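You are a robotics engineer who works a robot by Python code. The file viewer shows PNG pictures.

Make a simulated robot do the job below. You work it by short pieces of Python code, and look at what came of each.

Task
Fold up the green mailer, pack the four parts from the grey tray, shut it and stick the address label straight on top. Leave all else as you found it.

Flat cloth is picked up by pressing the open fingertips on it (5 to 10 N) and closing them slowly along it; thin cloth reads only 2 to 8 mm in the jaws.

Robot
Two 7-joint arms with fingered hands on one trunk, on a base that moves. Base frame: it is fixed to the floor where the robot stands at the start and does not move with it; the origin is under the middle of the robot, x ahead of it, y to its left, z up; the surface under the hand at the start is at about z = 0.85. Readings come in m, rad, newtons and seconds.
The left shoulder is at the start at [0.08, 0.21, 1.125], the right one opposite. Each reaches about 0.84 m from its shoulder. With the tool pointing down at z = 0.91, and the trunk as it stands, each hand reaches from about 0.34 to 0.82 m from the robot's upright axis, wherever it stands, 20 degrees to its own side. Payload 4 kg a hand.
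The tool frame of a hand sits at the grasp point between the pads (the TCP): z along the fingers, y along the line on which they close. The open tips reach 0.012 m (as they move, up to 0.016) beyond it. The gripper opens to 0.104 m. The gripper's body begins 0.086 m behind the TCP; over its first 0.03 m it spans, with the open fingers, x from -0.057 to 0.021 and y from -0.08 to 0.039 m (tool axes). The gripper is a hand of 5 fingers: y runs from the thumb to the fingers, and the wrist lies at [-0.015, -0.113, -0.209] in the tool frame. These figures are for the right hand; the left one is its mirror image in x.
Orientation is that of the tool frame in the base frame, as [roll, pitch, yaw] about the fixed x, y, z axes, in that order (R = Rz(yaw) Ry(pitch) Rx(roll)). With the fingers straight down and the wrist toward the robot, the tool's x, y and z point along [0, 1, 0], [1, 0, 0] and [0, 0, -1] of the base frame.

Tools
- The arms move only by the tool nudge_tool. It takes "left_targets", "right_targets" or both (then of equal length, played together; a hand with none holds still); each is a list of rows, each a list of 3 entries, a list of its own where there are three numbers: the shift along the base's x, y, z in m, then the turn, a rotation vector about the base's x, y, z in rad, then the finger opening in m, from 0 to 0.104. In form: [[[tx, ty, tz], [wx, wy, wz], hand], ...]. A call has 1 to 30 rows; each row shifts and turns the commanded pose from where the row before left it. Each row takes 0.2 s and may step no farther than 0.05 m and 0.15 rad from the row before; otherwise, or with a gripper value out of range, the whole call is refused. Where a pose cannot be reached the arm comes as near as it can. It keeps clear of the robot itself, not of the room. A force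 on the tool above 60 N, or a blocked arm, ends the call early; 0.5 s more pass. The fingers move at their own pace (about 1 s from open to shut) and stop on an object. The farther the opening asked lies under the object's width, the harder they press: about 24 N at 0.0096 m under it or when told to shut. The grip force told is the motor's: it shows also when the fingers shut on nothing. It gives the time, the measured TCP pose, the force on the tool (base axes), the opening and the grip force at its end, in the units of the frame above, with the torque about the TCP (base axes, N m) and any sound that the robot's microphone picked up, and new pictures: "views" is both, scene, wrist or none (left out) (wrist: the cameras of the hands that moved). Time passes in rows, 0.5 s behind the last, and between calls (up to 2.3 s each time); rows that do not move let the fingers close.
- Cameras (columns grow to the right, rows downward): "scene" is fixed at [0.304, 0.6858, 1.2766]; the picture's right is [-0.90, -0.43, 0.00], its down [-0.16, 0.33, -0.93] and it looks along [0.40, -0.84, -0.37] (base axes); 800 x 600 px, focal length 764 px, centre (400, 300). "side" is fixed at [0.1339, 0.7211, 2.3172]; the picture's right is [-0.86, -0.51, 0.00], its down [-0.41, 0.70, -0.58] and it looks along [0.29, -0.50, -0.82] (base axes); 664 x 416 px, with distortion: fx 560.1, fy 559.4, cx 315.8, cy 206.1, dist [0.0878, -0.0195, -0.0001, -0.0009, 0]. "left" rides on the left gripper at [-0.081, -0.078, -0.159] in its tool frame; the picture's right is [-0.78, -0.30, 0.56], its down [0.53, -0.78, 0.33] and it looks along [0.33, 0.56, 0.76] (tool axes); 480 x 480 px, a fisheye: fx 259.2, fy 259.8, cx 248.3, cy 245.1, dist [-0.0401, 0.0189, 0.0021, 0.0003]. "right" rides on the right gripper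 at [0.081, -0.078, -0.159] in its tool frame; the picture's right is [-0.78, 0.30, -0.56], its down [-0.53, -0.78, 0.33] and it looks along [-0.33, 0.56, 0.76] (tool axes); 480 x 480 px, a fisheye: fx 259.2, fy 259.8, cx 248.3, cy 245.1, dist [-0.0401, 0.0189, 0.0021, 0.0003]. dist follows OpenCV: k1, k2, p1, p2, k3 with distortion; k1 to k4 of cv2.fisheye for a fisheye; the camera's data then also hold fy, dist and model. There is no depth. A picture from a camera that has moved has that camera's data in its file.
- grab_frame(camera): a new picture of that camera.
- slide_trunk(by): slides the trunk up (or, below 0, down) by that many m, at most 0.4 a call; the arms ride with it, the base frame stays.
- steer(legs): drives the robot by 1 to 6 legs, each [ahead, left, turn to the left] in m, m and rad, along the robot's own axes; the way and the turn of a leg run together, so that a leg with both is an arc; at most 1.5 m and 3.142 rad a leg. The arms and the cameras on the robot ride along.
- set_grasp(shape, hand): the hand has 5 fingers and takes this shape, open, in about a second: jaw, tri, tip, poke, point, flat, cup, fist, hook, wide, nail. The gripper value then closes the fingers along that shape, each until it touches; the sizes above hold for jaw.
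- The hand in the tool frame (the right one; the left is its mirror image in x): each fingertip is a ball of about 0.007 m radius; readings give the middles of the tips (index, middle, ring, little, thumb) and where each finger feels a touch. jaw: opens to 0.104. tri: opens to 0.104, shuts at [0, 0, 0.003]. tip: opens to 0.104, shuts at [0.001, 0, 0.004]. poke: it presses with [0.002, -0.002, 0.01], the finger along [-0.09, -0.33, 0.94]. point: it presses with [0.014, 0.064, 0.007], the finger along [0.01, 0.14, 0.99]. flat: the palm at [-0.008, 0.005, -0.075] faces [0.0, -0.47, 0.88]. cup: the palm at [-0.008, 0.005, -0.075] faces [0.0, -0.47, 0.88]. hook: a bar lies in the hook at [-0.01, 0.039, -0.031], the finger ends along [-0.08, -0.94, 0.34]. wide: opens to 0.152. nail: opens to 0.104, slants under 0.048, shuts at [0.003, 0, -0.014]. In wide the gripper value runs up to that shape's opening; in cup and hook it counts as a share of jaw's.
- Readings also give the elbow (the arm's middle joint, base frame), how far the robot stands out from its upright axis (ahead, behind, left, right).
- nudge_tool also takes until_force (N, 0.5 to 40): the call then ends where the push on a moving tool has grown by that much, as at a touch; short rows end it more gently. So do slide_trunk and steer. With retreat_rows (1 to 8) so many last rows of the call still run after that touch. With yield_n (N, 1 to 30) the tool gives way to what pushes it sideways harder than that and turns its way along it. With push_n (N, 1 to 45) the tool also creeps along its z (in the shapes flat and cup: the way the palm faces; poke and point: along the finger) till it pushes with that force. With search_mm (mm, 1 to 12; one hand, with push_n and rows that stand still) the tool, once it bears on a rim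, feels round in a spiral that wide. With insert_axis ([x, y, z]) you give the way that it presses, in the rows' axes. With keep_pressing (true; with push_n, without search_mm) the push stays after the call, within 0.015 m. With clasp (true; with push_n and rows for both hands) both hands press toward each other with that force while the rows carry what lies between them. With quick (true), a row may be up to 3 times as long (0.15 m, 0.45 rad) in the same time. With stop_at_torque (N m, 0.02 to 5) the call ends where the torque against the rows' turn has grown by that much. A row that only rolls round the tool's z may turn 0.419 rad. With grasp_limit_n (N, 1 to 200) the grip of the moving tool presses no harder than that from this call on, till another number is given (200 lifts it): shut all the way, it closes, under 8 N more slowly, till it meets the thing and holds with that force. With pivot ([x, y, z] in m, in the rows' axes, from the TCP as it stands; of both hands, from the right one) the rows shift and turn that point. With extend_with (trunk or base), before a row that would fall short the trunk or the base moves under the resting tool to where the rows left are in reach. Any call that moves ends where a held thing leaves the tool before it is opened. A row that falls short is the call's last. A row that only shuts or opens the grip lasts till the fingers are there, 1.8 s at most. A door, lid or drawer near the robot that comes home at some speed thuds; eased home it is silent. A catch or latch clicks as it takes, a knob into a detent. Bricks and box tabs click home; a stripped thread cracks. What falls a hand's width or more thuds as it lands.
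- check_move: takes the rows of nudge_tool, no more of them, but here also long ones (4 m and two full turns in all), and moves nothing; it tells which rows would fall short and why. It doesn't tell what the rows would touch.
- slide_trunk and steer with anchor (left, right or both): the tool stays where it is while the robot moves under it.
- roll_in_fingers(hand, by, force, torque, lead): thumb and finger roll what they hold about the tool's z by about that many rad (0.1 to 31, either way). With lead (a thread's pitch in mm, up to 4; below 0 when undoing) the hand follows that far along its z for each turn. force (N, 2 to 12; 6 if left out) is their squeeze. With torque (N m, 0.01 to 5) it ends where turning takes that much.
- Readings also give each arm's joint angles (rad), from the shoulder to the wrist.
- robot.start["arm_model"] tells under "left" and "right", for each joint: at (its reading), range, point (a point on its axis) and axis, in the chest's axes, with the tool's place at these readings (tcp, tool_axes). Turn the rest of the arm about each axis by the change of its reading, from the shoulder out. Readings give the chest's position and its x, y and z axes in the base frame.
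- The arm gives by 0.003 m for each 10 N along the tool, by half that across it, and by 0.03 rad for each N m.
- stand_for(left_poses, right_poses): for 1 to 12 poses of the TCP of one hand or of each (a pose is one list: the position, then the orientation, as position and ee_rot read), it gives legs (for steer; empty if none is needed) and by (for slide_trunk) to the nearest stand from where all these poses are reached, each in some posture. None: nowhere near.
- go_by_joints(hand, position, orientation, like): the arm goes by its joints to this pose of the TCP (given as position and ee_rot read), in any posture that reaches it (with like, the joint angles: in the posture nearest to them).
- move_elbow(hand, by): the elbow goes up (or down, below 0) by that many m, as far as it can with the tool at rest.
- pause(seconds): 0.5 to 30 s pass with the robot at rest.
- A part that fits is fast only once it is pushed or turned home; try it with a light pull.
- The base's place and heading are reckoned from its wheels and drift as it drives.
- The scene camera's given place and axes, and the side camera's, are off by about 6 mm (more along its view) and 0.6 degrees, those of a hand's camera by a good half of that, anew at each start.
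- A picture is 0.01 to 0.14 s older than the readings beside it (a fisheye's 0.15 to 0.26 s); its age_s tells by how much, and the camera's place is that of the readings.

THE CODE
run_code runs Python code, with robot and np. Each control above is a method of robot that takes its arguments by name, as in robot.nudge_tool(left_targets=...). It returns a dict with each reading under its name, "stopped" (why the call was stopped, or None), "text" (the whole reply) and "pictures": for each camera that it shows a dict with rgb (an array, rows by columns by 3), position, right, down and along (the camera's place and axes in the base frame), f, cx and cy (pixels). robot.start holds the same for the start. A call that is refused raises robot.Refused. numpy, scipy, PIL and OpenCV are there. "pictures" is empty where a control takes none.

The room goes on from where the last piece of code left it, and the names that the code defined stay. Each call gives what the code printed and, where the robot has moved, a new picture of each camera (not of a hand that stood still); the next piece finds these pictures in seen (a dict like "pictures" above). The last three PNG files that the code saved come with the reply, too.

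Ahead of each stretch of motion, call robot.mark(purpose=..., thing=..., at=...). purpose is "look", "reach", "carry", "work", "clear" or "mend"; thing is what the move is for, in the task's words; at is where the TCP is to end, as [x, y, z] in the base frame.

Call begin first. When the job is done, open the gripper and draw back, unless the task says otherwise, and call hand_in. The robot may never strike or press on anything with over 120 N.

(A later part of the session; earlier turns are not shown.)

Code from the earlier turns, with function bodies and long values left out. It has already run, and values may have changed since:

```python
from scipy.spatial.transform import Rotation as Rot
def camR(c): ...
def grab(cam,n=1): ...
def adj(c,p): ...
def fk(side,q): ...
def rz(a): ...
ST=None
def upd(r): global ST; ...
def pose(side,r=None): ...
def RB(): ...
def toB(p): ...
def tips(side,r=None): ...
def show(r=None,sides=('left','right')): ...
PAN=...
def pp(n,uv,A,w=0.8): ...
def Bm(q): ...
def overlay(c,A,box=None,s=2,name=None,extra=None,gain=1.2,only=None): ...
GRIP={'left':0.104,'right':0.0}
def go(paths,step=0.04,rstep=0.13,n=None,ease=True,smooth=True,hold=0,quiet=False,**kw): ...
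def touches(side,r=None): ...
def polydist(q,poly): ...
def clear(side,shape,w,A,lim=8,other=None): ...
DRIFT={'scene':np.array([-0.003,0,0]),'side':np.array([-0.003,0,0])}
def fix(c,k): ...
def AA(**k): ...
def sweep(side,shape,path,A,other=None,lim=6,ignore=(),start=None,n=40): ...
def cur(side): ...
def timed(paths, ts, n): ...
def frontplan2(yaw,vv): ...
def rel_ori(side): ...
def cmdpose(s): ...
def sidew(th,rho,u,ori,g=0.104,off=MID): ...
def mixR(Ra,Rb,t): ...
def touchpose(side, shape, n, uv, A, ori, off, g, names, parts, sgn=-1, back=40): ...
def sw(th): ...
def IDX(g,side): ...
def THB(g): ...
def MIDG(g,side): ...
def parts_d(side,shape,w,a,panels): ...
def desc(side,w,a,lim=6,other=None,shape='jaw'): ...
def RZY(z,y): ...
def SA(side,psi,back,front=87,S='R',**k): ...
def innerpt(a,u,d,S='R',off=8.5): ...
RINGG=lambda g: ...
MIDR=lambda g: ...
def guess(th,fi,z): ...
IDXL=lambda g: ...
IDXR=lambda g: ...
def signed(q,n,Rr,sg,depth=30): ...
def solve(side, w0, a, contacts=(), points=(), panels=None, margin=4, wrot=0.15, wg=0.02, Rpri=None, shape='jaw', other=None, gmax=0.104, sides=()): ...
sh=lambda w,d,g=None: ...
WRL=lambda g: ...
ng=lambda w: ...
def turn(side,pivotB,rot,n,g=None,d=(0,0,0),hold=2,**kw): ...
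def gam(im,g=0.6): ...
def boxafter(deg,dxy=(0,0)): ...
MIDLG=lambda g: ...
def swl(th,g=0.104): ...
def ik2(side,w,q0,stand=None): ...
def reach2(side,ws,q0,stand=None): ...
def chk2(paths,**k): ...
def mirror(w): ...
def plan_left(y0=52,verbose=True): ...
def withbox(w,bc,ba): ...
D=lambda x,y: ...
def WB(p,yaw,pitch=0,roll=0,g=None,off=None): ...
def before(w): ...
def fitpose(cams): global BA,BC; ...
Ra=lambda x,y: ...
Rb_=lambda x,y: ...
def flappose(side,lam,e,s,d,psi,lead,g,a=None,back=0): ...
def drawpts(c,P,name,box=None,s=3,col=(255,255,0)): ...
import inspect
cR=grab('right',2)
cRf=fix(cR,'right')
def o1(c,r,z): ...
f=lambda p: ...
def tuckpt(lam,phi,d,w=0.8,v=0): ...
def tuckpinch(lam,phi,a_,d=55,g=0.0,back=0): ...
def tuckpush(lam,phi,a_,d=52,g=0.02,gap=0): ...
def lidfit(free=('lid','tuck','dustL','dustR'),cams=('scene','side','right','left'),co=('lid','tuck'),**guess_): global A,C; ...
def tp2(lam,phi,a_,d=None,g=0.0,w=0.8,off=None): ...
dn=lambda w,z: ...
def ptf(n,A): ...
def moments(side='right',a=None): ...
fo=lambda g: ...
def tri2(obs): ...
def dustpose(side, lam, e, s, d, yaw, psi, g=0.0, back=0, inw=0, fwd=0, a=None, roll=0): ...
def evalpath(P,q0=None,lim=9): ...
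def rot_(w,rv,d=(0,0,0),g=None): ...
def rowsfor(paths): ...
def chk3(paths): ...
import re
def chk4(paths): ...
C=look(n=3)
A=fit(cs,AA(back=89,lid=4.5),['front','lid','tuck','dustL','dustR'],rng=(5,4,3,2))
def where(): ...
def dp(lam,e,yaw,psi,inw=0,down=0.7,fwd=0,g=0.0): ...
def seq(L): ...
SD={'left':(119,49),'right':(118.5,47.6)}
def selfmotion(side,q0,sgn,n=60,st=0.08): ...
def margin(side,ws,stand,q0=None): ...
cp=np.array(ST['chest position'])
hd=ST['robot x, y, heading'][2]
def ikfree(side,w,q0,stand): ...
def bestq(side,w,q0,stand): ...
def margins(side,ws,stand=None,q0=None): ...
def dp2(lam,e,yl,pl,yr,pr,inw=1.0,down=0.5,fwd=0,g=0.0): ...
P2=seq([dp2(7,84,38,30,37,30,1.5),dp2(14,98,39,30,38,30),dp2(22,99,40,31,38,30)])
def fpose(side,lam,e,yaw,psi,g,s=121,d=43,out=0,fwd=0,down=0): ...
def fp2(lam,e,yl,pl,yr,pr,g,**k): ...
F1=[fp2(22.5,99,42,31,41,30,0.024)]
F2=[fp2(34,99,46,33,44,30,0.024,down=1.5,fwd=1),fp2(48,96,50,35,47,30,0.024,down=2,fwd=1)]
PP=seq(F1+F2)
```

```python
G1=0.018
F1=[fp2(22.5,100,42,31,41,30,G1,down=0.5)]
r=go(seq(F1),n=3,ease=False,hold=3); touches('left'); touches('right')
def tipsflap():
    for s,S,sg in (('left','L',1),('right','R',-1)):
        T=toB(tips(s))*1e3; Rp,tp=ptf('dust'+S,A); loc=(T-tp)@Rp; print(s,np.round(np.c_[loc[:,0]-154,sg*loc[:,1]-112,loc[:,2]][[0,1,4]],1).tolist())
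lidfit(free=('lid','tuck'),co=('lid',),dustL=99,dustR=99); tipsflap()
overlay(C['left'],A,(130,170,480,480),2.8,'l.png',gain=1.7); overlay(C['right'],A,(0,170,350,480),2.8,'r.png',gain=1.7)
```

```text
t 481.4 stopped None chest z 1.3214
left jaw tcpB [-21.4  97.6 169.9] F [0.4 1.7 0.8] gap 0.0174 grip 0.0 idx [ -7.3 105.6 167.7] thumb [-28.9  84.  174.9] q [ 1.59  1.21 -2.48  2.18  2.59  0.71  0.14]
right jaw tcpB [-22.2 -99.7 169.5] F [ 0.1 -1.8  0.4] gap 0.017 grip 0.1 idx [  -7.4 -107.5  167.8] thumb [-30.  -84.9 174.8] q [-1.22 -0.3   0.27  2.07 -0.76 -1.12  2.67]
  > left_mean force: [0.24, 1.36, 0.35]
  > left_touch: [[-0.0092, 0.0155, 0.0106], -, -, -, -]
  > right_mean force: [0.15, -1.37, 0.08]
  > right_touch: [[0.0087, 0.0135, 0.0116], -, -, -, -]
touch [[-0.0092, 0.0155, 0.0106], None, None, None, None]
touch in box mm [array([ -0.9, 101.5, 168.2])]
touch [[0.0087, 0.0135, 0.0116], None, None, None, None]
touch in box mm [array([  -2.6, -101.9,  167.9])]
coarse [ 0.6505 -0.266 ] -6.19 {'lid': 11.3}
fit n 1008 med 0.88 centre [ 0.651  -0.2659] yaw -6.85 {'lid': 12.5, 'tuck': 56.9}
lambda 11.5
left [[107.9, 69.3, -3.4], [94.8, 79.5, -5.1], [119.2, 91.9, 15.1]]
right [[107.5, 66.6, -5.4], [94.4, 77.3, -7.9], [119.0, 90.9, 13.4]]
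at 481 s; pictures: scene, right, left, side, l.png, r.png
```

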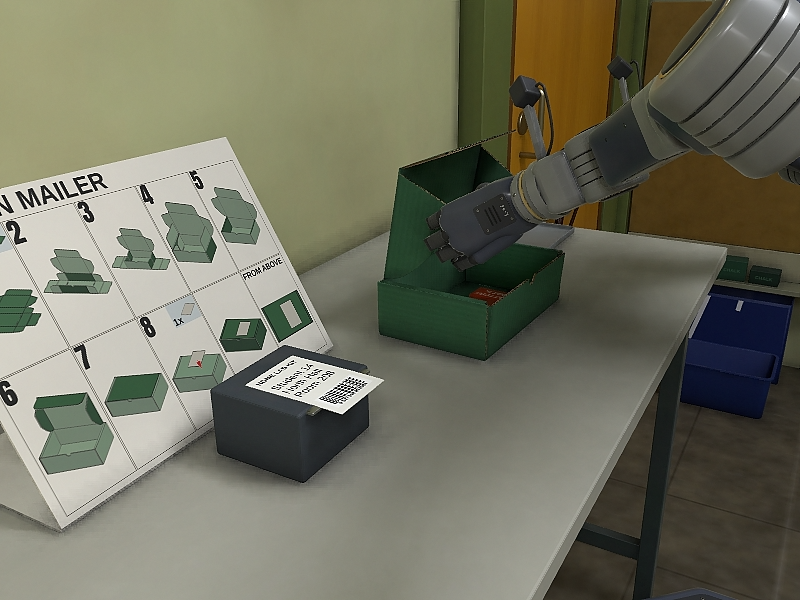

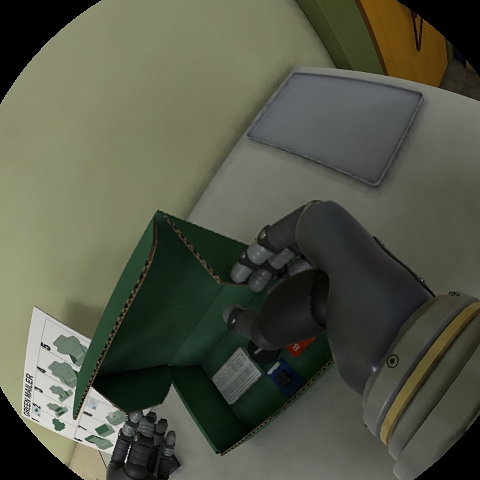

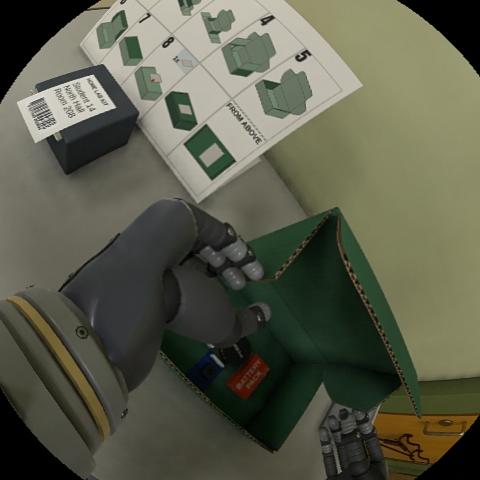

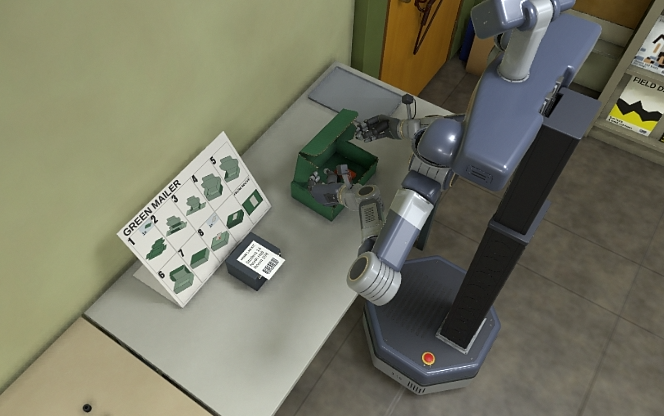

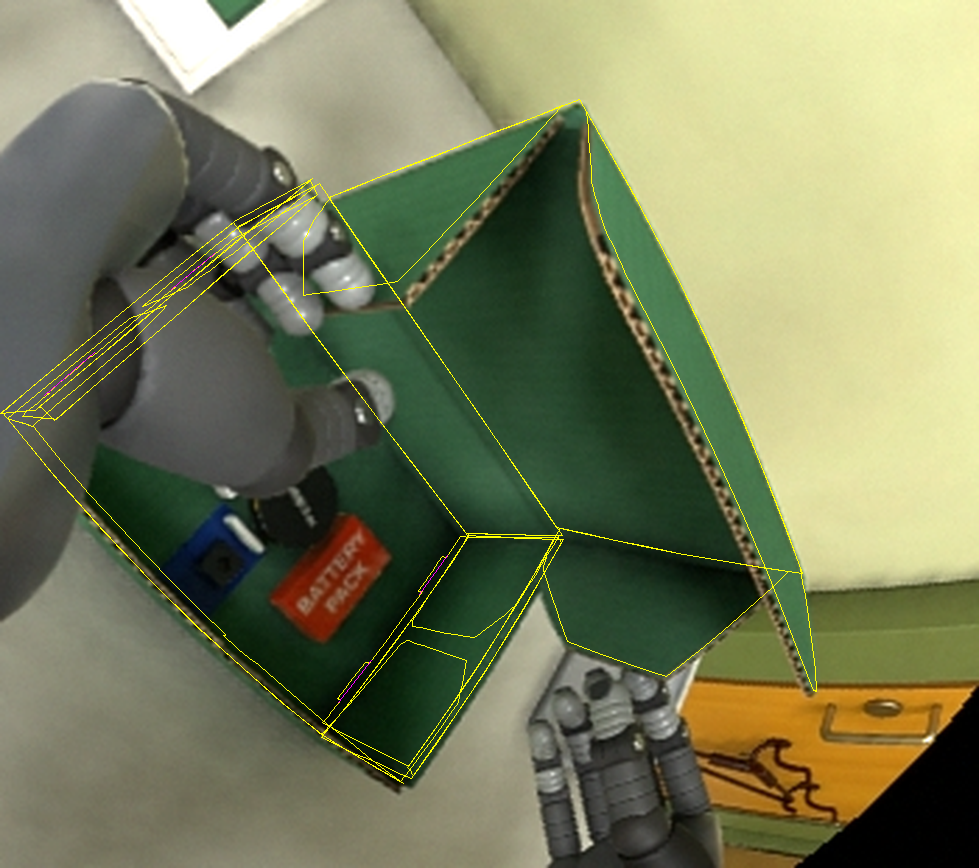

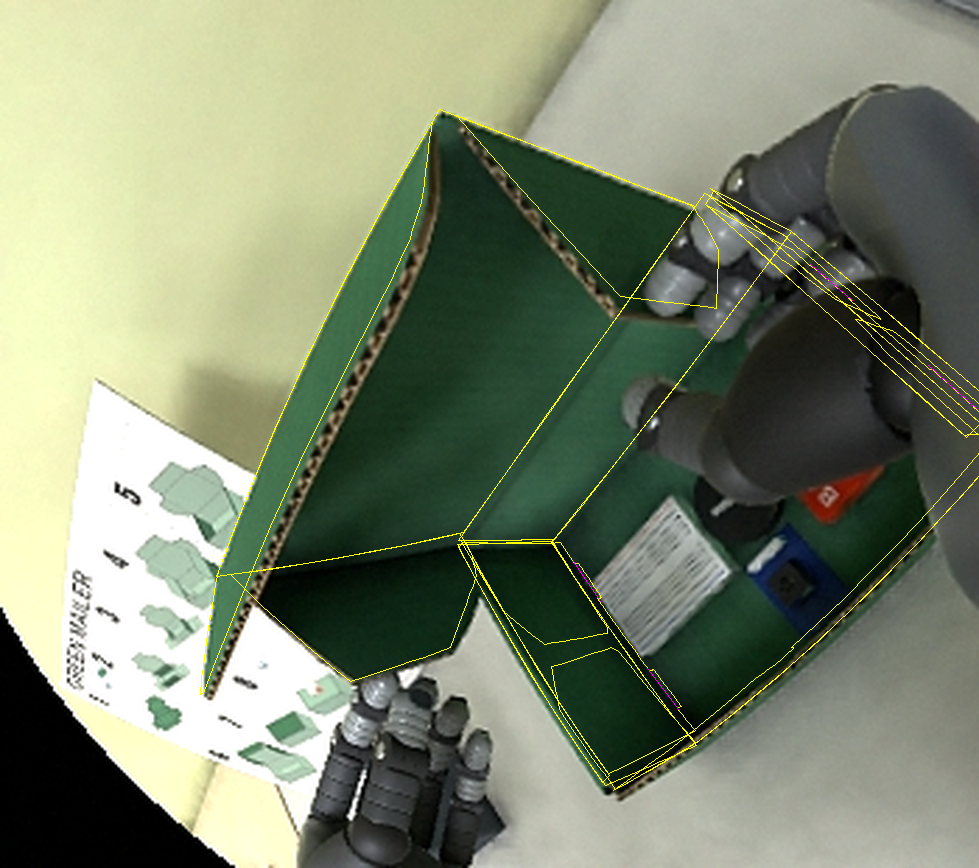

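```python
A.update(dustL=100,dustR=100); A0=dict(A)
def corner(lam,e,tau,psi=25,g=0.052,lift=0,out=0,fwd=0,phi=None,yaw=0,side='left'):
    sg=1 if side=='left' else -1; S='L' if sg>0 else 'R'
    a=dict(A0); a.update(lid=lam-(a['back']-90),dustL=e,dustR=e); 
    if phi: a['tuck']=phi
    ps=np.radians(psi); Rr=Rot.from_rotvec([0,np.radians(tau),0]).as_matrix()@rz(sg*yaw)
    Rm=RZY(Rr@np.array([0,-sg*np.cos(ps),-np.sin(ps)]),Rr@np.array([0,-sg*np.sin(ps),np.cos(ps)])); h=g*500+7.2
    idx=Rm@np.array([-6.2*sg,h,4.3]); mid=Rm@np.array([11.2*sg,h,4.3]); th=Rm@np.array([0,-h,3.3]); C_=pp('lid',[(309,0)],a,0.0)[0]
    def sd(P,n): Rp,tp=ptf(n,a); l=(P-tp)@Rp; return polydist(l[None],PAN[n][3])[0]-0.8,l
    up_=Rr[:,2]; base=np.array([C_[0],sg*88.,C_[2]])-(idx+mid)/2
    for hh in np.arange(16,-4,-0.1):
        p=base+up_*hh
        if min(sd(p+f_,n)[0] for f_ in (idx,mid) for n in ('lid','tuck'))<7.0: break
    p=p+up_*lift+np.array([-fwd,0,0])
    for it in range(6):
        l=sd(p+th,'dust'+S)[1]; p[1]+=sg*(l[2]+7.5)/max(0.5,np.sin(np.radians(e)))
    p[1]+=sg*out
    return (Bm(p),RB()@Rm,g),a,(round(l[0]-154),round(sg*l[1]-112),round(float((p+idx)[1])))
CP=[(11.5,100,18),(22,100,13),(34,100,6),(46,97,-1),(56,92,-7)]
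LW=[]
for t in CP:
    w,a,info=corner(*t); LW.append(w); print(t,np.round(toB(w[0])*1e3),info,'wrist',np.round(w[0]+w[1]@np.array([0.015,-0.113,-0.209]),3),clear('left','jaw',w,a,10))
Arest=AA(dustL=55,dustR=55)
LH=corner(11.5,55,18,lift=8,out=6)[0]; print('hover',np.round(toB(LH[0])*1e3),clear('left','jaw',LH,Arest,15))
c0=cur('left'); print('rot',np.degrees(Rot.from_matrix(LH[1]@c0[1].T).magnitude()))
LT=[(Bm((-24,135,172)),mixR(c0[1],LH[1],0.06),0.024),(Bm((-30,185,180)),mixR(c0[1],LH[1],0.3),0.04),(Bm((-5,205,200)),mixR(c0[1],LH[1],0.65),0.052),(Bm((30,170,212)),mixR(c0[1],LH[1],0.93),0.052),LH]
sweep('left','jaw',LT[1:],Arest,lim=20,start=LT[0])
print(margins('left',LT+LW)); print(chk4({'left':LT+LW}))
```

```text
(11.5, 100, 18) [ 42. 105. 210.] (112, 25, 87) wrist [0.743 0.067 1.042] tuck:idx1 0; dustL:th2 1; lid:idx1 3; tuck:mid1 4; lid:mid1 5;
(22, 100, 13) [ 16. 104. 200.] (114, 30, 86) wrist [0.719 0.069 1.033] tuck:idx1 0; dustL:th2 1; lid:idx1 3; tuck:mid1 4; lid:mid1 4;
(34, 100, 6) [-10. 103. 184.] (116, 34, 85) wrist [0.695 0.072 1.018] tuck:idx1 0; dustL:th2 1; lid:idx1 2; tuck:mid1 3; lid:mid1 4;
(46, 97, -1) [-33. 105. 162.] (119, 38, 87) wrist [0.674 0.076 0.998] tuck:idx1 0; dustL:th2 1; lid:idx1 2; tuck:mid1 3; lid:mid1 3;
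(56, 92, -7) [-48. 108. 141.] (122, 41, 90) wrist [0.661 0.08  0.979] tuck:idx1 0; dustL:th2 1; lid:idx1 2; lid:mid1 3; tuck:mid1 3;
hover [ 44. 133. 218.] dustL:th2 5; tuck:idx1 10; lid:idx1 11; lid:mid1 11; tuck:mid1 12;
rot 120.32872829713519
sweep left [('dustL:idx1', (4.0, 0.05)), ('dustL:th2', (5.0, 1.0)), ('tuck:idx1', (10.0, 1.0)), ('lid:mid1', (11.0, 1.0)), ('lid:idx1', (11.0, 1.0)), ('tuck:mid1', (12.0, 1.0)), ('dustL:mid1', (14.0, 0.05))]
([0.11, -0.16, 0.43, 0.18, 0.18, 0.25, 0.26, 0.24, 0.22, 0.18], [1.1, 0.8, -1.7, 0.8, 2.7, -1.8, -2.2])
['every row is in reach']
at 481 s; pictures: scene, side
```

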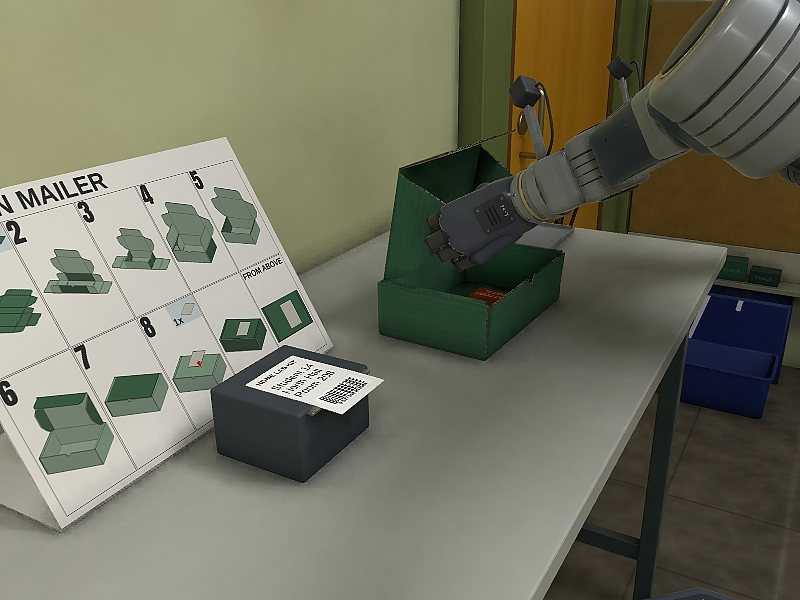

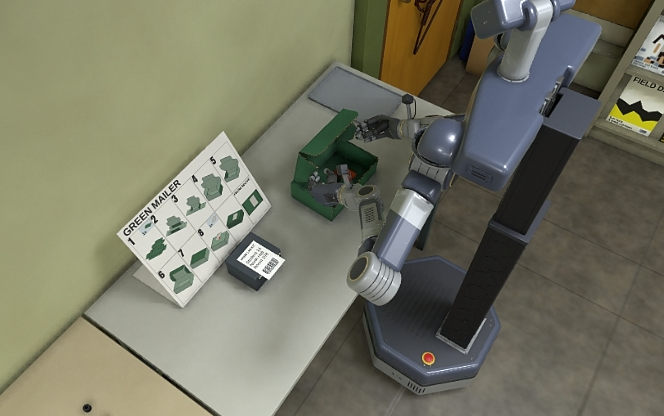

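```python
KW=dict(psi=38,g=0.06)
CP=[(11.5,100,18),(22,100,13),(34,100,6),(46,97,-1),(56,92,-7)]
LW=[]
for t in CP:
    w,a,info=corner(*t,**KW); LW.append(w); print(t,np.round(toB(w[0])*1e3),info,'wrist',np.round(w[0]+w[1]@np.array([0.015,-0.113,-0.209]),3),clear('left','jaw',w,a,10))
LH=corner(11.5,55,18,lift=10,out=10,**KW)[0]; print('hover',np.round(toB(LH[0])*1e3),clear('left','jaw',LH,Arest,15))
print('rot',np.degrees(Rot.from_matrix(LH[1]@c0[1].T).magnitude()))
LT=[(Bm((-26,135,172)),mixR(c0[1],LH[1],0.05),0.022),(Bm((-32,182,182)),mixR(c0[1],LH[1],0.28),0.04),(Bm((-5,200,205)),mixR(c0[1],LH[1],0.65),0.056),(Bm((32,160,222)),mixR(c0[1],LH[1],0.93),0.06),LH]
sweep('left','jaw',LT[1:],Arest,lim=20,start=LT[0])
q=np.array(ST['left_joint angles'])
for w in LT+LW:
    q,m=bestq('left',w,q,np.r_[cp,hd]); print(np.round(q,1),round(m,2),np.round(cp+rz(np.degrees(hd))@fk('left',q)[2][3],2))
cr=cur('right')
RH=fpose('right',11.5,55,41,30,0.03,s=118,d=38,out=5)[0]
RT=[(Bm((-24,-133,171)),cr[1],0.026),(Bm((-12,-150,176)),cr[1],0.03),RH]
print(np.round(toB(RH[0])*1e3),clear('right','jaw',RH,Arest,15)); sweep('right','jaw',RT[1:],Arest,lim=15,start=RT[0])
print(chk2({'left':LT,'right':RT}))
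```

```text
(11.5, 100, 18) [ 42.  96. 212.] (113, 25, 69) wrist [0.759 0.053 1.095] tuck:idx1 1; dustL:th2 1; lid:idx1 4; tuck:mid1 5; lid:mid1 5;
(22, 100, 13) [ 16.  95. 202.] (115, 29, 69) wrist [0.73  0.056 1.087] tuck:idx1 1; dustL:th2 1; lid:idx1 3; tuck:mid1 4; lid:mid1 4;
(34, 100, 6) [-10.  94. 186.] (118, 33, 68) wrist [0.699 0.059 1.073] tuck:idx1 1; dustL:th2 1; lid:idx1 3; tuck:mid1 3; lid:mid1 4;
(46, 97, -1) [-33.  95. 164.] (120, 37, 69) wrist [0.672 0.064 1.054] tuck:idx1 1; dustL:th2 1; lid:idx1 2; tuck:mid1 3; lid:mid1 3;
(56, 92, -7) [-48.  99. 142.] (123, 40, 72) wrist [0.653 0.069 1.033] tuck:idx1 1; dustL:th2 1; lid:idx1 2; lid:mid1 3; tuck:mid1 3;
hover [ 45. 126. 221.] dustL:th2 9; tuck:idx1 11; lid:idx1 12; lid:mid1 13; tuck:mid1 13;
rot 126.25959087850245
sweep left [('dustL:idx1', (6.0, 0.05)), ('dustL:th2', (9.0, 1.0)), ('tuck:idx1', (11.0, 0.97)), ('lid:mid1', (12.0, 0.95)), ('tuck:mid1', (12.0, 0.97)), ('lid:idx1', (12.0, 1.0)), ('dustL:mid1', (16.0, 0.05))]
[ 1.7  1.3 -2.4  2.1  2.4  0.4  0.2] 0.12 [0.26 0.17 1.24]
[ 2.   1.1 -2.2  1.7  3.  -0.5 -0.8] -0.12 [0.2  0.14 1.19]
[ 1.4  0.6 -1.1  1.1  2.1 -1.6 -0.8] 0.45 [0.33 0.05 1.07]
[ 1.   1.  -1.4  0.8  2.6 -1.7 -1.4] 0.28 [0.44 0.1  1.16]
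[ 0.9  1.1 -1.4  0.7  2.6 -1.7 -1.5] 0.27 [0.47 0.09 1.17]
[ 0.9  1.  -1.3  0.8  2.5 -1.7 -1.5] 0.34 [0.46 0.08 1.15]
[ 1.   0.9 -1.4  1.   2.5 -1.6 -1.6] 0.37 [0.44 0.09 1.14]
[ 1.1  0.9 -1.5  1.1  2.5 -1.6 -1.7] 0.39 [0.41 0.1  1.13]
[ 1.2  0.9 -1.6  1.1  2.4 -1.6 -1.9] 0.4 [0.38 0.1  1.12]
[ 1.3  0.8 -1.6  1.1  2.4 -1.6 -2. ] 0.39 [0.37 0.1  1.12]
[  11. -132.  184.] dustR:mid1 2; dustR:ring1 2; dustR:idx1 4; dustR:lit1 14;
sweep right [('dustR:idx1', (0.0, 0.07)), ('dustR:mid1', (2.0, 0.97)), ('dustR:ring1', (2.0, 0.97)), ('dustR:lit1', (14.0, 1.0))]
(20, 1, 'every row is in reach')
at 481 s; pictures: scene, side
```

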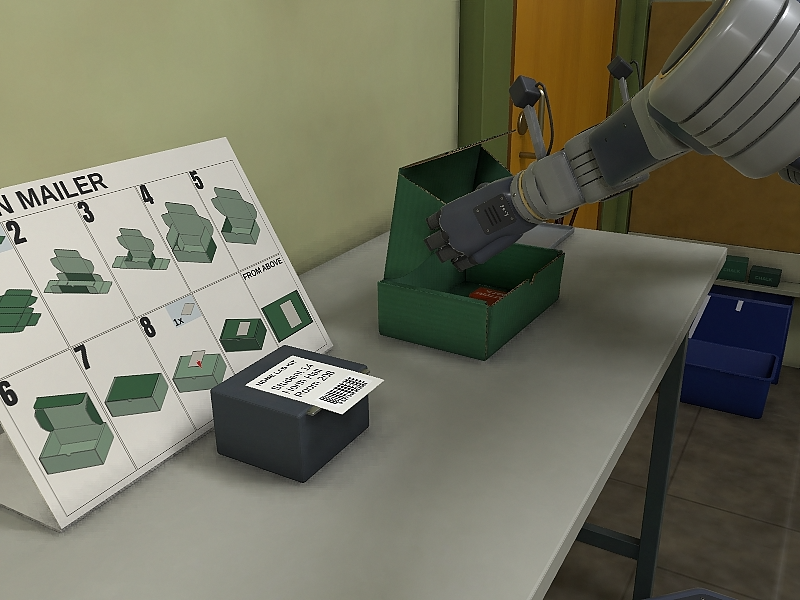

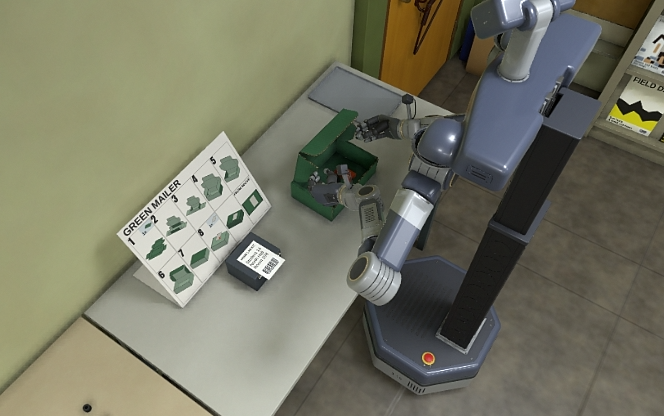

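```python
RH=fpose('right',12,54,41,30,0.03,s=118,d=38,out=8)[0]
RT=[(Bm((-26,-136,171)),cr[1],0.026),(Bm((-14,-152,176)),cr[1],0.03),RH,RH,RH]
rows=timed({'left':LT,'right':RT},[0.15,0.35,0.65,0.89,1.0],23)
print(max(np.linalg.norm(r_[1]) for r_ in rows['left_targets']),max(np.linalg.norm(r_[0]) for r_ in rows['left_targets']))
t=robot.check_move(**rows)['text'].split('\n')[0]; print(t)
if 'every row' in t:
    robot.mark(purpose='mend',thing='mailer lid and dust flaps (new grip after the lid sprang back)',at=[float(x) for x in LH[0]])
    r=upd(robot.nudge_tool(**rows)); GRIP['left']=0.06; GRIP['right']=0.03; show(r)
    lidfit(free=('lid','tuck','dustL','dustR'),co=('lid','dustL','dustR'),dustL=55,dustR=55); tipsflap()
    overlay(C['left'],A,(130,130,480,480),2.8,'l.png',gain=1.7); overlay(C['right'],A,(0,170,350,480),2.8,'r.png',gain=1.7)
```

```text
0.12700138037832123 0.014367482184227778
every row is in reach
t 486.7 stopped None chest z 1.3229
left jaw tcpB [ 44.  126.8 222.8] F [-0.6  1.5  1.3] gap 0.0586 grip 0.1 idx [ 46.4 101.  249.3] thumb [ 34.2 147.1 192.8] q [ 0.86  1.31 -2.05  0.76  0.09  1.67  1.37]
right jaw tcpB [  10.8 -134.3  183.9] F [ 0.6 -0.7 -0.8] gap 0.0289 grip 0.1 idx [  30.3 -146.4  186.1] thumb [  -1.7 -115.6  183.8] q [-1.29 -0.28  0.44  2.08 -0.8  -1.14  2.3 ]
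  > left_touch: [[-0.01, 0.0379, 0.0118], -, -, -, -]
  > right_touch: [[0.0071, 0.0171, 0.0059], -, -, -, -]
Traceback (most recent call last):
  File "code214", line 9, in <module>
    lidfit(free=('lid','tuck','dustL','dustR'),co=('lid','dustL','dustR'),dustL=55,dustR=55); tipsflap()
    ~~~~~~^^^^^^^^^^^^^^^^^^^^^^^^^^^^^^^^^^^^^^^^^^^^^^^^^^^^^^^^^^^^^^^^^^^^^^^^^^^^^^^^^^
  File "code186", line 8, in lidfit
    C=look(); cs=[C[k] for k in cams]; a=dict(A); a.update(guess_)
  File "code15", line 47, in look
    def look(cams=('scene','left','right','side'),n=1): return {k:fix(grab(k,n),k) for k in cams}
                                                                  ~~~^^^^^^^^^^^^^
  File "code51", line 4, in fix
    c=adj(c,CP[k])
            ~~^^^
TypeError: list indices must be integers or slices, not str
at 487 s; pictures: scene, right, left, side
```

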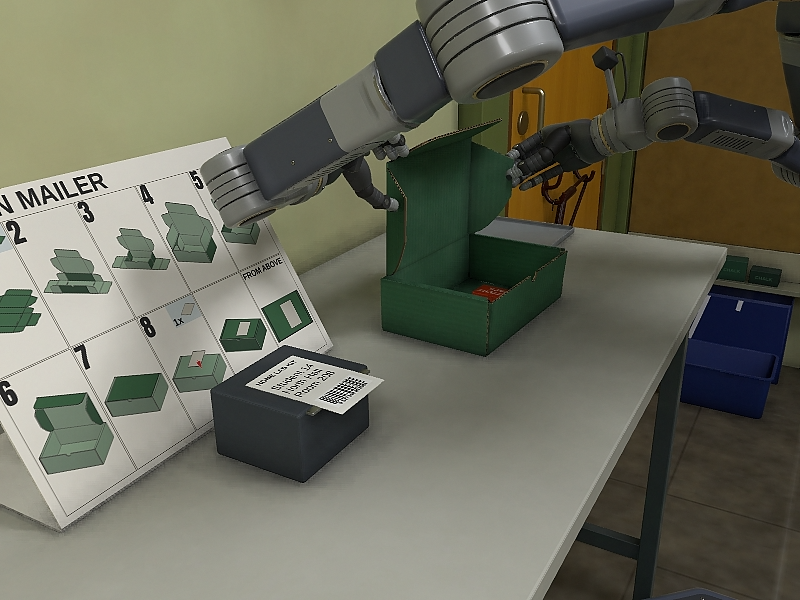

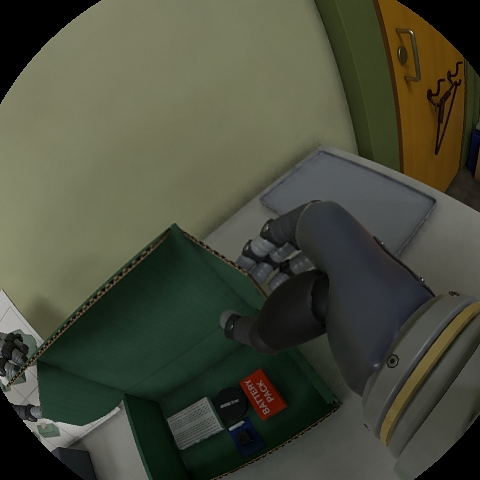

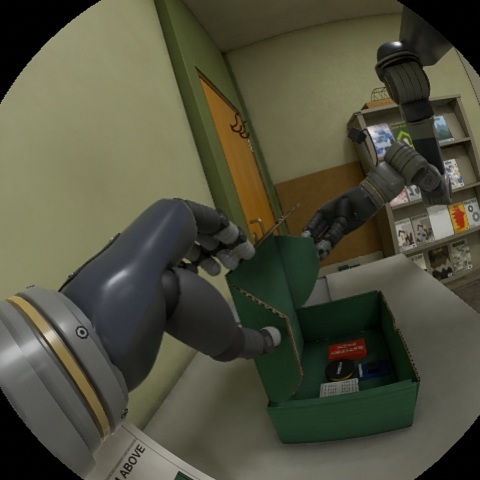

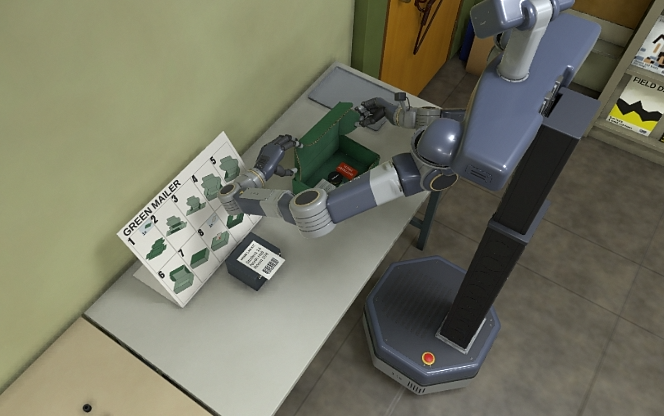

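```python
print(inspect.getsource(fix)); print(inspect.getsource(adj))
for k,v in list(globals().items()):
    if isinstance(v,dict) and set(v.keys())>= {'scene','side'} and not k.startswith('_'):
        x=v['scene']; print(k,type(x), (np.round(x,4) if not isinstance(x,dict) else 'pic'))
import types
mine={'A0','S0','DD','D0','V0','WO','PW','P1','P2','P3','F1','F2','G1','LW','LH','LT','RT','RH','KW','HR','HL','TR','BR','BL','SP','BT','GS','GP','GB','PB','PC','PR','PT','PP','TH','TS','OT','OS','HP','PCB','SD','LE','DP','REL','dp','seq','where','margin','margins','corner','moments','cp','hd','o1','dn','fo','CP','Q','src'}
def names(co):
    s=set(co.co_names)
    for c in co.co_consts:
        if isinstance(c,types.CodeType): s|=names(c)
    return s
for k,v in list(globals().items()):
    if isinstance(v,types.FunctionType):
        m=re.match(r'code(\d+)',v.__code__.co_filename)
        if m and int(m.group(1))<165 and names(v.__code__)&mine: print(k,v.__code__.co_filename,names(v.__code__)&mine)
```

```text
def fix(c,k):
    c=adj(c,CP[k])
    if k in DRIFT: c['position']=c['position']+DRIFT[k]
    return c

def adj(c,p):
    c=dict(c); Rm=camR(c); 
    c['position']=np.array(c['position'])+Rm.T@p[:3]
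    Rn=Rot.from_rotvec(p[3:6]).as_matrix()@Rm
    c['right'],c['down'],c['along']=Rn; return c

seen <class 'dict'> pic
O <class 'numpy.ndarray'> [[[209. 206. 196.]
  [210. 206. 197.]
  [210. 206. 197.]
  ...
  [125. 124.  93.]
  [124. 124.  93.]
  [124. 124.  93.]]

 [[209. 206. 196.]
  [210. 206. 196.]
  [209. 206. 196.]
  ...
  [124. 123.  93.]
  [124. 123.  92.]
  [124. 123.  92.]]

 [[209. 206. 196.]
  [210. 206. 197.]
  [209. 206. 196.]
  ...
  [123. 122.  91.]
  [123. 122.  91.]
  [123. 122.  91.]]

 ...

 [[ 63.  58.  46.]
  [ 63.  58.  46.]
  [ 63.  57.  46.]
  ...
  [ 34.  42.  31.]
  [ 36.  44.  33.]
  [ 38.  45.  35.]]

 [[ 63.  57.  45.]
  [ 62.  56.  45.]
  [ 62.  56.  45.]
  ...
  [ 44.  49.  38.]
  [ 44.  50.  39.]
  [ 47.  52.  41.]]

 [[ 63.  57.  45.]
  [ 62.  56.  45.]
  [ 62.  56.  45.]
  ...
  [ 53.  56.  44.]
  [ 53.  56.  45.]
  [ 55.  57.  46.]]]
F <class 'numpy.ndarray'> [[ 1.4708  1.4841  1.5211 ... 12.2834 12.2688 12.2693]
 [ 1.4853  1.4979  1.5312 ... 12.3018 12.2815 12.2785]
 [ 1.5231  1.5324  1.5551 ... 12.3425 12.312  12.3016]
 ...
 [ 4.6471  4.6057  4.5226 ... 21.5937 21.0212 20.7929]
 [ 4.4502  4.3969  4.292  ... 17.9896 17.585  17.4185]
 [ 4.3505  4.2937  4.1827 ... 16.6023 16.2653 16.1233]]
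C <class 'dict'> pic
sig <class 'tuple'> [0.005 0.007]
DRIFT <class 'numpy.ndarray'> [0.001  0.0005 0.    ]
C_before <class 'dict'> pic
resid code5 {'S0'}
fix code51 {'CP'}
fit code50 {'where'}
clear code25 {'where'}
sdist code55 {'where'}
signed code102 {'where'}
at 487 s; pictures: none, as the robot has not moved
```

```python
CORN=CP
def recov(raw,fx,k):
    Rm=camR(raw); pos=np.array(fx['position'])-(DRIFT[k] if k in DRIFT else 0)
    return np.r_[Rm@(pos-np.array(raw['position'])),Rot.from_matrix(camR(fx)@Rm.T).as_rotvec()]
CP={}
for k in ('scene','side'): CP[k]=recov(grab(k,1),C[k],k)
CP['right']=recov(cR,cRf,'right')
def rawat(k,w):
    c=dict(grab(k,1)); p,Rm=pose(k); T=w[1]@Rm.T; c['position']=w[0]+T@(np.array(c['position'])-p)
    for n in ('right','down','along'): c[n]=T@np.array(c[n])
    return c
CP['left']=recov(rawat('left',c0),C['left'],'left')
print(DRIFT); 
for k in CP: print(k,np.round(CP[k],4))
print('check right',np.round(recov(rawat('right',cr),C['right'],'right'),4))
CPSAVE={k:v.copy() for k,v in CP.items()}
lidfit(free=('lid','tuck','dustL','dustR'),co=('lid','dustL','dustR'),dustL=50,dustR=50); tipsflap()
overlay(C['left'],A,(180,170,480,480),3.2,'l.png',gain=1.7); overlay(C['right'],A,(0,170,350,480),2.8,'r.png',gain=1.7); overlay(C['scene'],A,(330,100,620,380),3.3,'s.png',gain=1.5)
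```

```text
{'scene': array([0.001 , 0.0005, 0.    ]), 'side': array([0.001 , 0.0005, 0.    ])}
scene [-0.0002  0.0017  0.0005 -0.0004  0.0047 -0.011 ]
side [-0.0007 -0.001  -0.0002  0.0044  0.0012 -0.005 ]
right [ 0.001  -0.0013 -0.0002  0.0058 -0.0034  0.0005]
left [ 0.0019 -0.0006 -0.0021  0.0045 -0.0001  0.0013]
check right [ 0.0004  0.0005 -0.0002  0.007  -0.0037 -0.0008]
coarse [ 0.651  -0.2659] -6.85 {'lid': 6.5, 'dustL': 50.0, 'dustR': 56.0}
fit n 888 med 0.8 centre [ 0.6495 -0.2785] yaw -7.42 {'lid': 3.7, 'tuck': 60.0, 'dustL': 55.2, 'dustR': 71.9}
lambda 2.7
left [[175.0, 23.4, 14.4], [169.2, 10.8, 5.2], [119.1, 62.1, -14.6]]
right [[112.4, 48.0, -6.0], [99.0, 56.8, -8.8], [111.7, 69.4, 33.0]]
at 487 s; pictures: l.png, r.png, s.png
```

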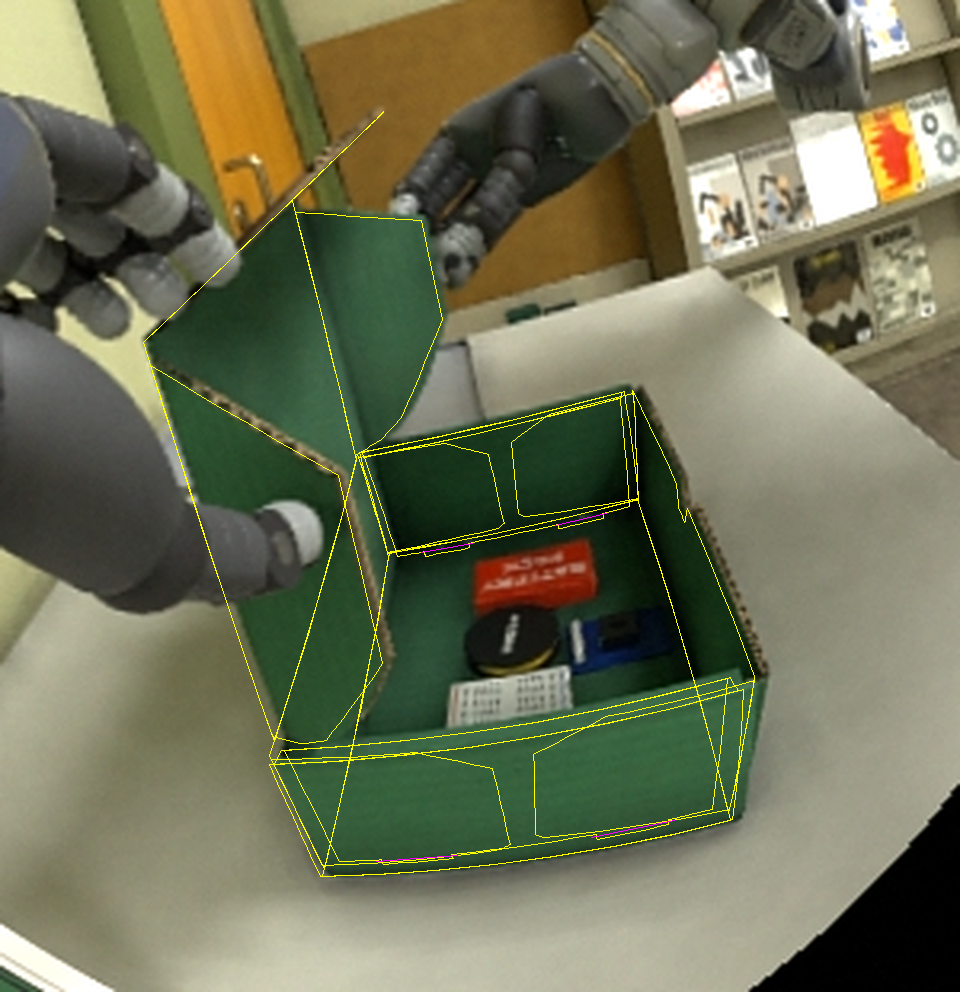

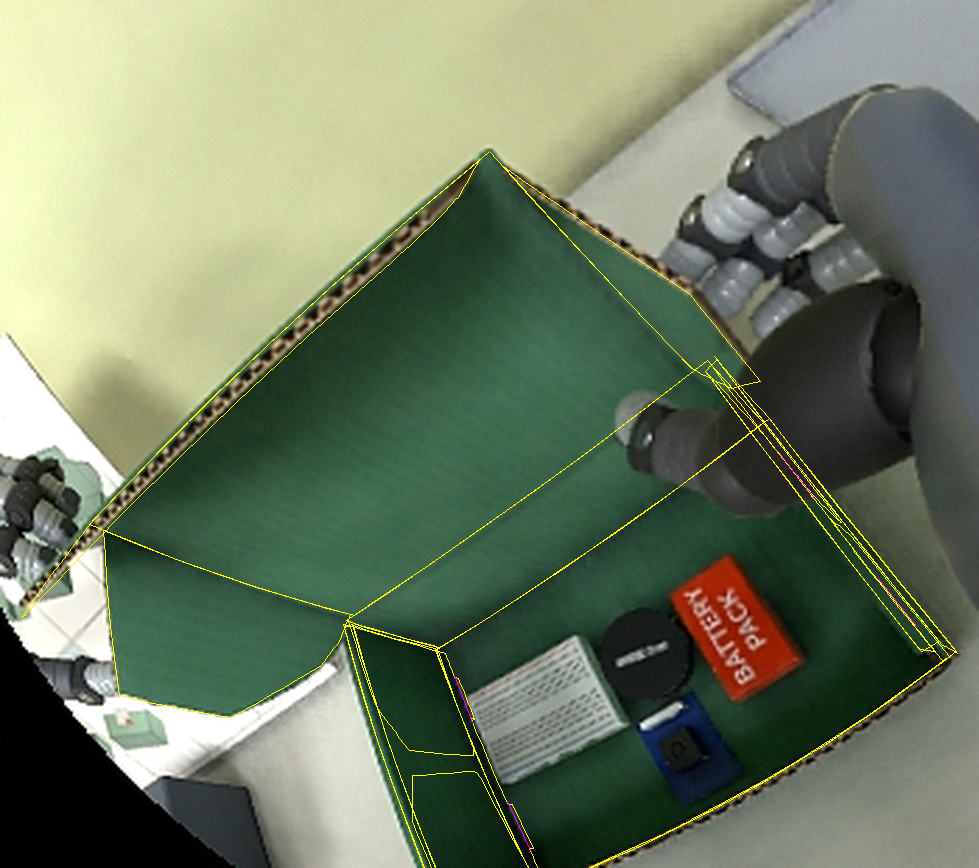

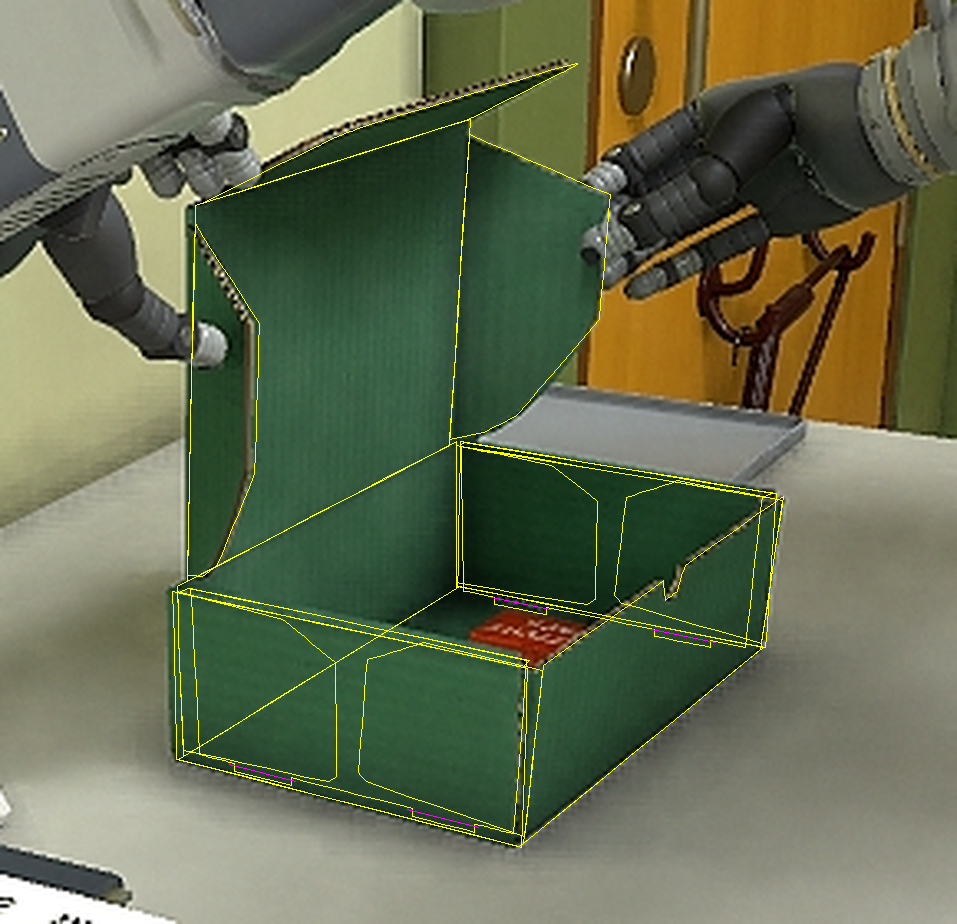

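```python
A0=dict(A); A0['tuck']=59
def both(lam,e,tau,yr,lift=0,out=0,outr=None,d=38,g=0.03):
    w,a,info=corner(lam,e,tau,lift=lift,out=out,**KW)
    wr=fpose('right',lam,e,yr,30,g,s=118,d=d,out=out if outr is None else outr)[0]
    return {'left':w,'right':wr},a,info
ST1=[both(2.7,55,23,41,lift=6,out=4,outr=5),both(3.5,78,23,41,lift=3,g=0.026),both(7,100,21,41,lift=-1,g=0.02),both(15,101,17,42,lift=-2.5,g=0.02),both(23,101,13,43,lift=-3,g=0.02)]
ST2=[both(34,100,6,45,lift=-3,g=0.02),both(47,97,-1,47,lift=-3,g=0.02)]
for x,a,info in ST1+ST2: print(np.round(toB(x['left'][0])*1e3),info,clear('left','jaw',x['left'],a,3),'|',np.round(toB(x['right'][0])*1e3),clear('right','jaw',x['right'],a,6))
print(np.round(toB(pose('left')[0])*1e3),np.round(toB(pose('right')[0])*1e3))
PP=seq([x for x,a,i in ST1+ST2]); print(chk4(PP))
q=np.array(ST['left_joint angles'])
for w in PP['left']:
    q,m=bestq('left',w,q,np.r_[cp,hd]); print(np.round(q,1),round(m,2),np.round(w[0]+w[1]@np.array([0.015,-0.113,-0.209]),3))
```

```text
[ 67. 120. 221.] (117, 30, 94)  | [  29. -132.  190.] dustR:mid1 3; dustR:idx1 3; dustR:ring1 4;
[ 64. 105. 218.] (115, 24, 79) dustL:th2 1; | [  20. -115.  193.] dustR:mid1 -1; dustR:idx1 -0; dustR:ring1 2;
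[ 53.  96. 213.] (112, 24, 69) tuck:idx1 -0; dustL:th2 1; lid:idx1 3; | [  12. -103.  190.] dustR:idx1 -0; dustR:mid1 1; dustR:th2 3; dustR:ring1 5;
[ 32.  94. 206.] (112, 28, 68) tuck:idx1 -2; dustL:th2 1; lid:idx1 1; tuck:mid1 2; lid:mid1 3; | [  -3. -102.  182.] dustR:idx1 -0; dustR:mid1 1; dustR:th2 4;
[ 13.  94. 198.] (113, 32, 67) tuck:idx1 -2; lid:idx1 1; dustL:th2 1; tuck:mid1 2; lid:mid1 2; | [ -17. -103.  172.] dustR:idx1 -0; dustR:mid1 1; dustR:th2 5;
[-11.  94. 182.] (115, 35, 68) tuck:idx1 -2; lid:idx1 0; dustL:th2 1; lid:mid1 2; tuck:mid1 2; | [ -34. -104.  154.] dustR:idx1 -0; dustR:mid1 1;
[-35.  95. 158.] (119, 40, 69) tuck:idx1 -2; lid:idx1 0; lid:mid1 1; dustL:th2 1; tuck:mid1 1; | [ -49. -106.  131.] dustR:idx1 -0; dustR:mid1 1; tuck:th1 3; tuck:th0 4;
[ 43. 140. 223.] [  12. -121.  184.]
['every row is in reach']
[ 0.7  1.3 -1.9  0.6  0.   1.7  1.5] 0.31 [0.791 0.06  1.102]
[ 0.7  1.3 -1.9  0.7  0.   1.6  1.5] 0.37 [0.785 0.046 1.098]
[ 0.8  1.3 -1.9  0.8  0.   1.6  1.5] 0.42 [0.773 0.038 1.094]
[ 0.9  1.2 -2.   0.9 -0.   1.5  1.4] 0.47 [0.75 0.04 1.09]
[ 0.9  1.2 -2.   1.  -0.1  1.5  1.3] 0.51 [0.728 0.042 1.083]
[ 1.   1.2 -2.   1.1 -0.1  1.5  1.1] 0.54 [0.7   0.046 1.07 ]
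[ 1.1  1.1 -2.   1.1 -0.2  1.5  1. ] 0.55 [0.672 0.051 1.048]
at 487 s; pictures: scene, side
```

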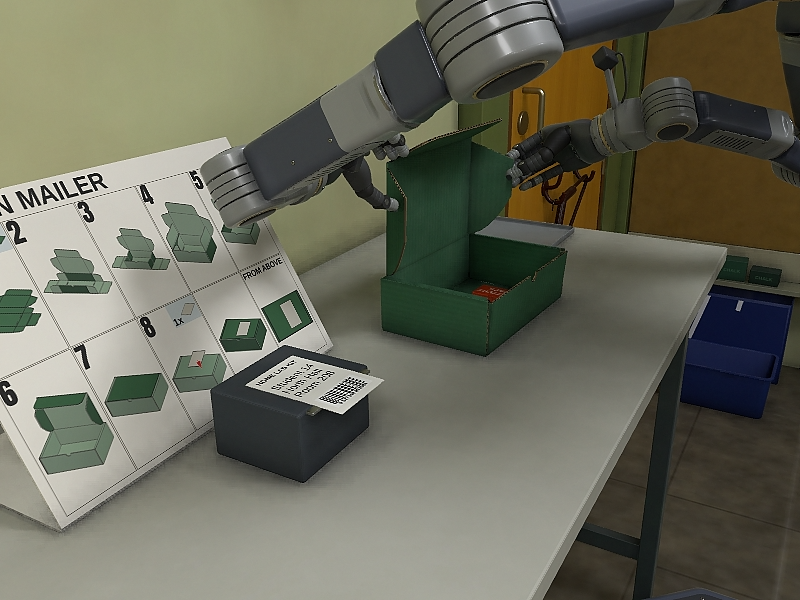

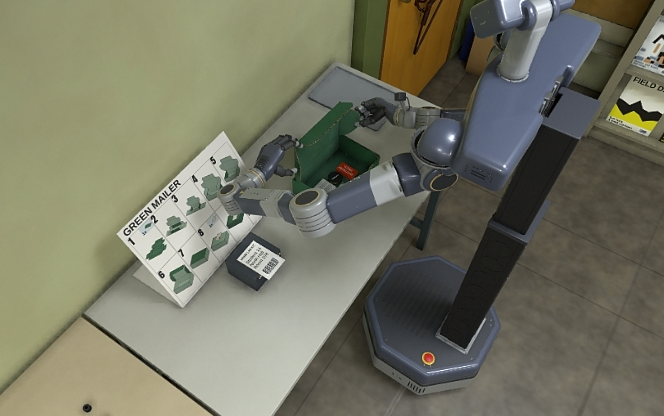

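```python
l0=cur('left'); r0=cur('right')
X=[x for x,a,i in ST1]
Lp=[(Bm((61,139,224)),X[0]['left'][1],0.06),X[0]['left'],X[1]['left'],X[2]['left']]
Rp_=[(Bm((19,-134,186)),X[0]['right'][1],0.03),X[0]['right'],X[1]['right'],X[2]['right']]
rows=timed({'left':Lp,'right':Rp_},[0.25,0.5,0.75,1.0],11)
for k in rows: rows[k]+=[[[0,0,0],[0,0,0],rows[k][-1][2]]]*2
robot.mark(purpose='work',thing='dust flaps and lid of the mailer (tuck the flaps in, lower the lid)',at=[float(x) for x in ST2[-1][0]['left'][0]])
r=upd(robot.nudge_tool(**rows)); GRIP['left']=0.06; GRIP['right']=0.02; show(r); touches('left'); touches('right')
lidfit(free=('lid','tuck','dustL','dustR'),co=('lid',),lid=8,dustL=99,dustR=99); tipsflap()
overlay(C['left'],A,(180,170,480,480),3.2,'l.png',gain=1.7); overlay(C['right'],A,(0,170,350,480),2.8,'r.png',gain=1.7)
```

```text
t 489.7 stopped None chest z 1.3231
left jaw tcpB [ 51.7  96.4 212.4] F [-1.   3.   2.5] gap 0.0599 grip 0.0 idx [ 56.4  70.2 240.9] thumb [ 40.2 116.6 183. ] q [ 0.78  1.3  -2.06  0.8   0.12  1.57  1.4 ]
right jaw tcpB [  12.1 -105.1  190.7] F [-1.7 -2.5  0.1] gap 0.023 grip 5.0 idx [  27.6 -116.3  188. ] thumb [  6.5 -95.4 195.7] q [-1.23 -0.23  0.4   2.08 -0.7  -1.14  2.55]
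  > left_mean force: [0.04, 3.19, 3.09]
  > left_touch: [[-0.0069, 0.0337, 0.0069], -, -, -, [-0.0003, -0.0349, 0.0081]]
  > right_mean force: [-0.88, -2.65, 0.7]
  > right_touch: [[0.0097, 0.0181, 0.0111], [-0.007, 0.018, 0.0107], -, -, [-0.0024, -0.0099, -0.0077]]
touch [[-0.0069, 0.0337, 0.0069], None, None, None, [-0.0003, -0.0349, 0.0081]]
touch in box mm [array([ 53.4,  70.2, 235.7]), array([ 39.6, 111.5, 182.2])]
touch [[0.0097, 0.0181, 0.0111], [-0.007, 0.018, 0.0107], None, None, [-0.0024, -0.0099, -0.0077]]
touch in box mm [array([  34.3, -111.9,  188.8]), array([  25.7, -111.2,  174.5]), array([   0.2, -102.6,  194.8])]
coarse [ 0.6495 -0.2785] -7.42 {'lid': 8.0}
fit n 832 med 0.59 centre [ 0.6496 -0.2784] yaw -9.02 {'lid': 7.2, 'tuck': 59.5, 'dustL': 90.0, 'dustR': 101.5}
lambda 6.2
left [[166.9, 7.8, 41.2], [157.3, -6.0, 40.1], [111.3, 31.6, -4.7]]
right [[116.9, 35.6, -10.2], [102.3, 45.4, -12.1], [127.0, 60.0, 5.7]]
at 490 s; pictures: scene, right, left, side, l.png, r.png
```

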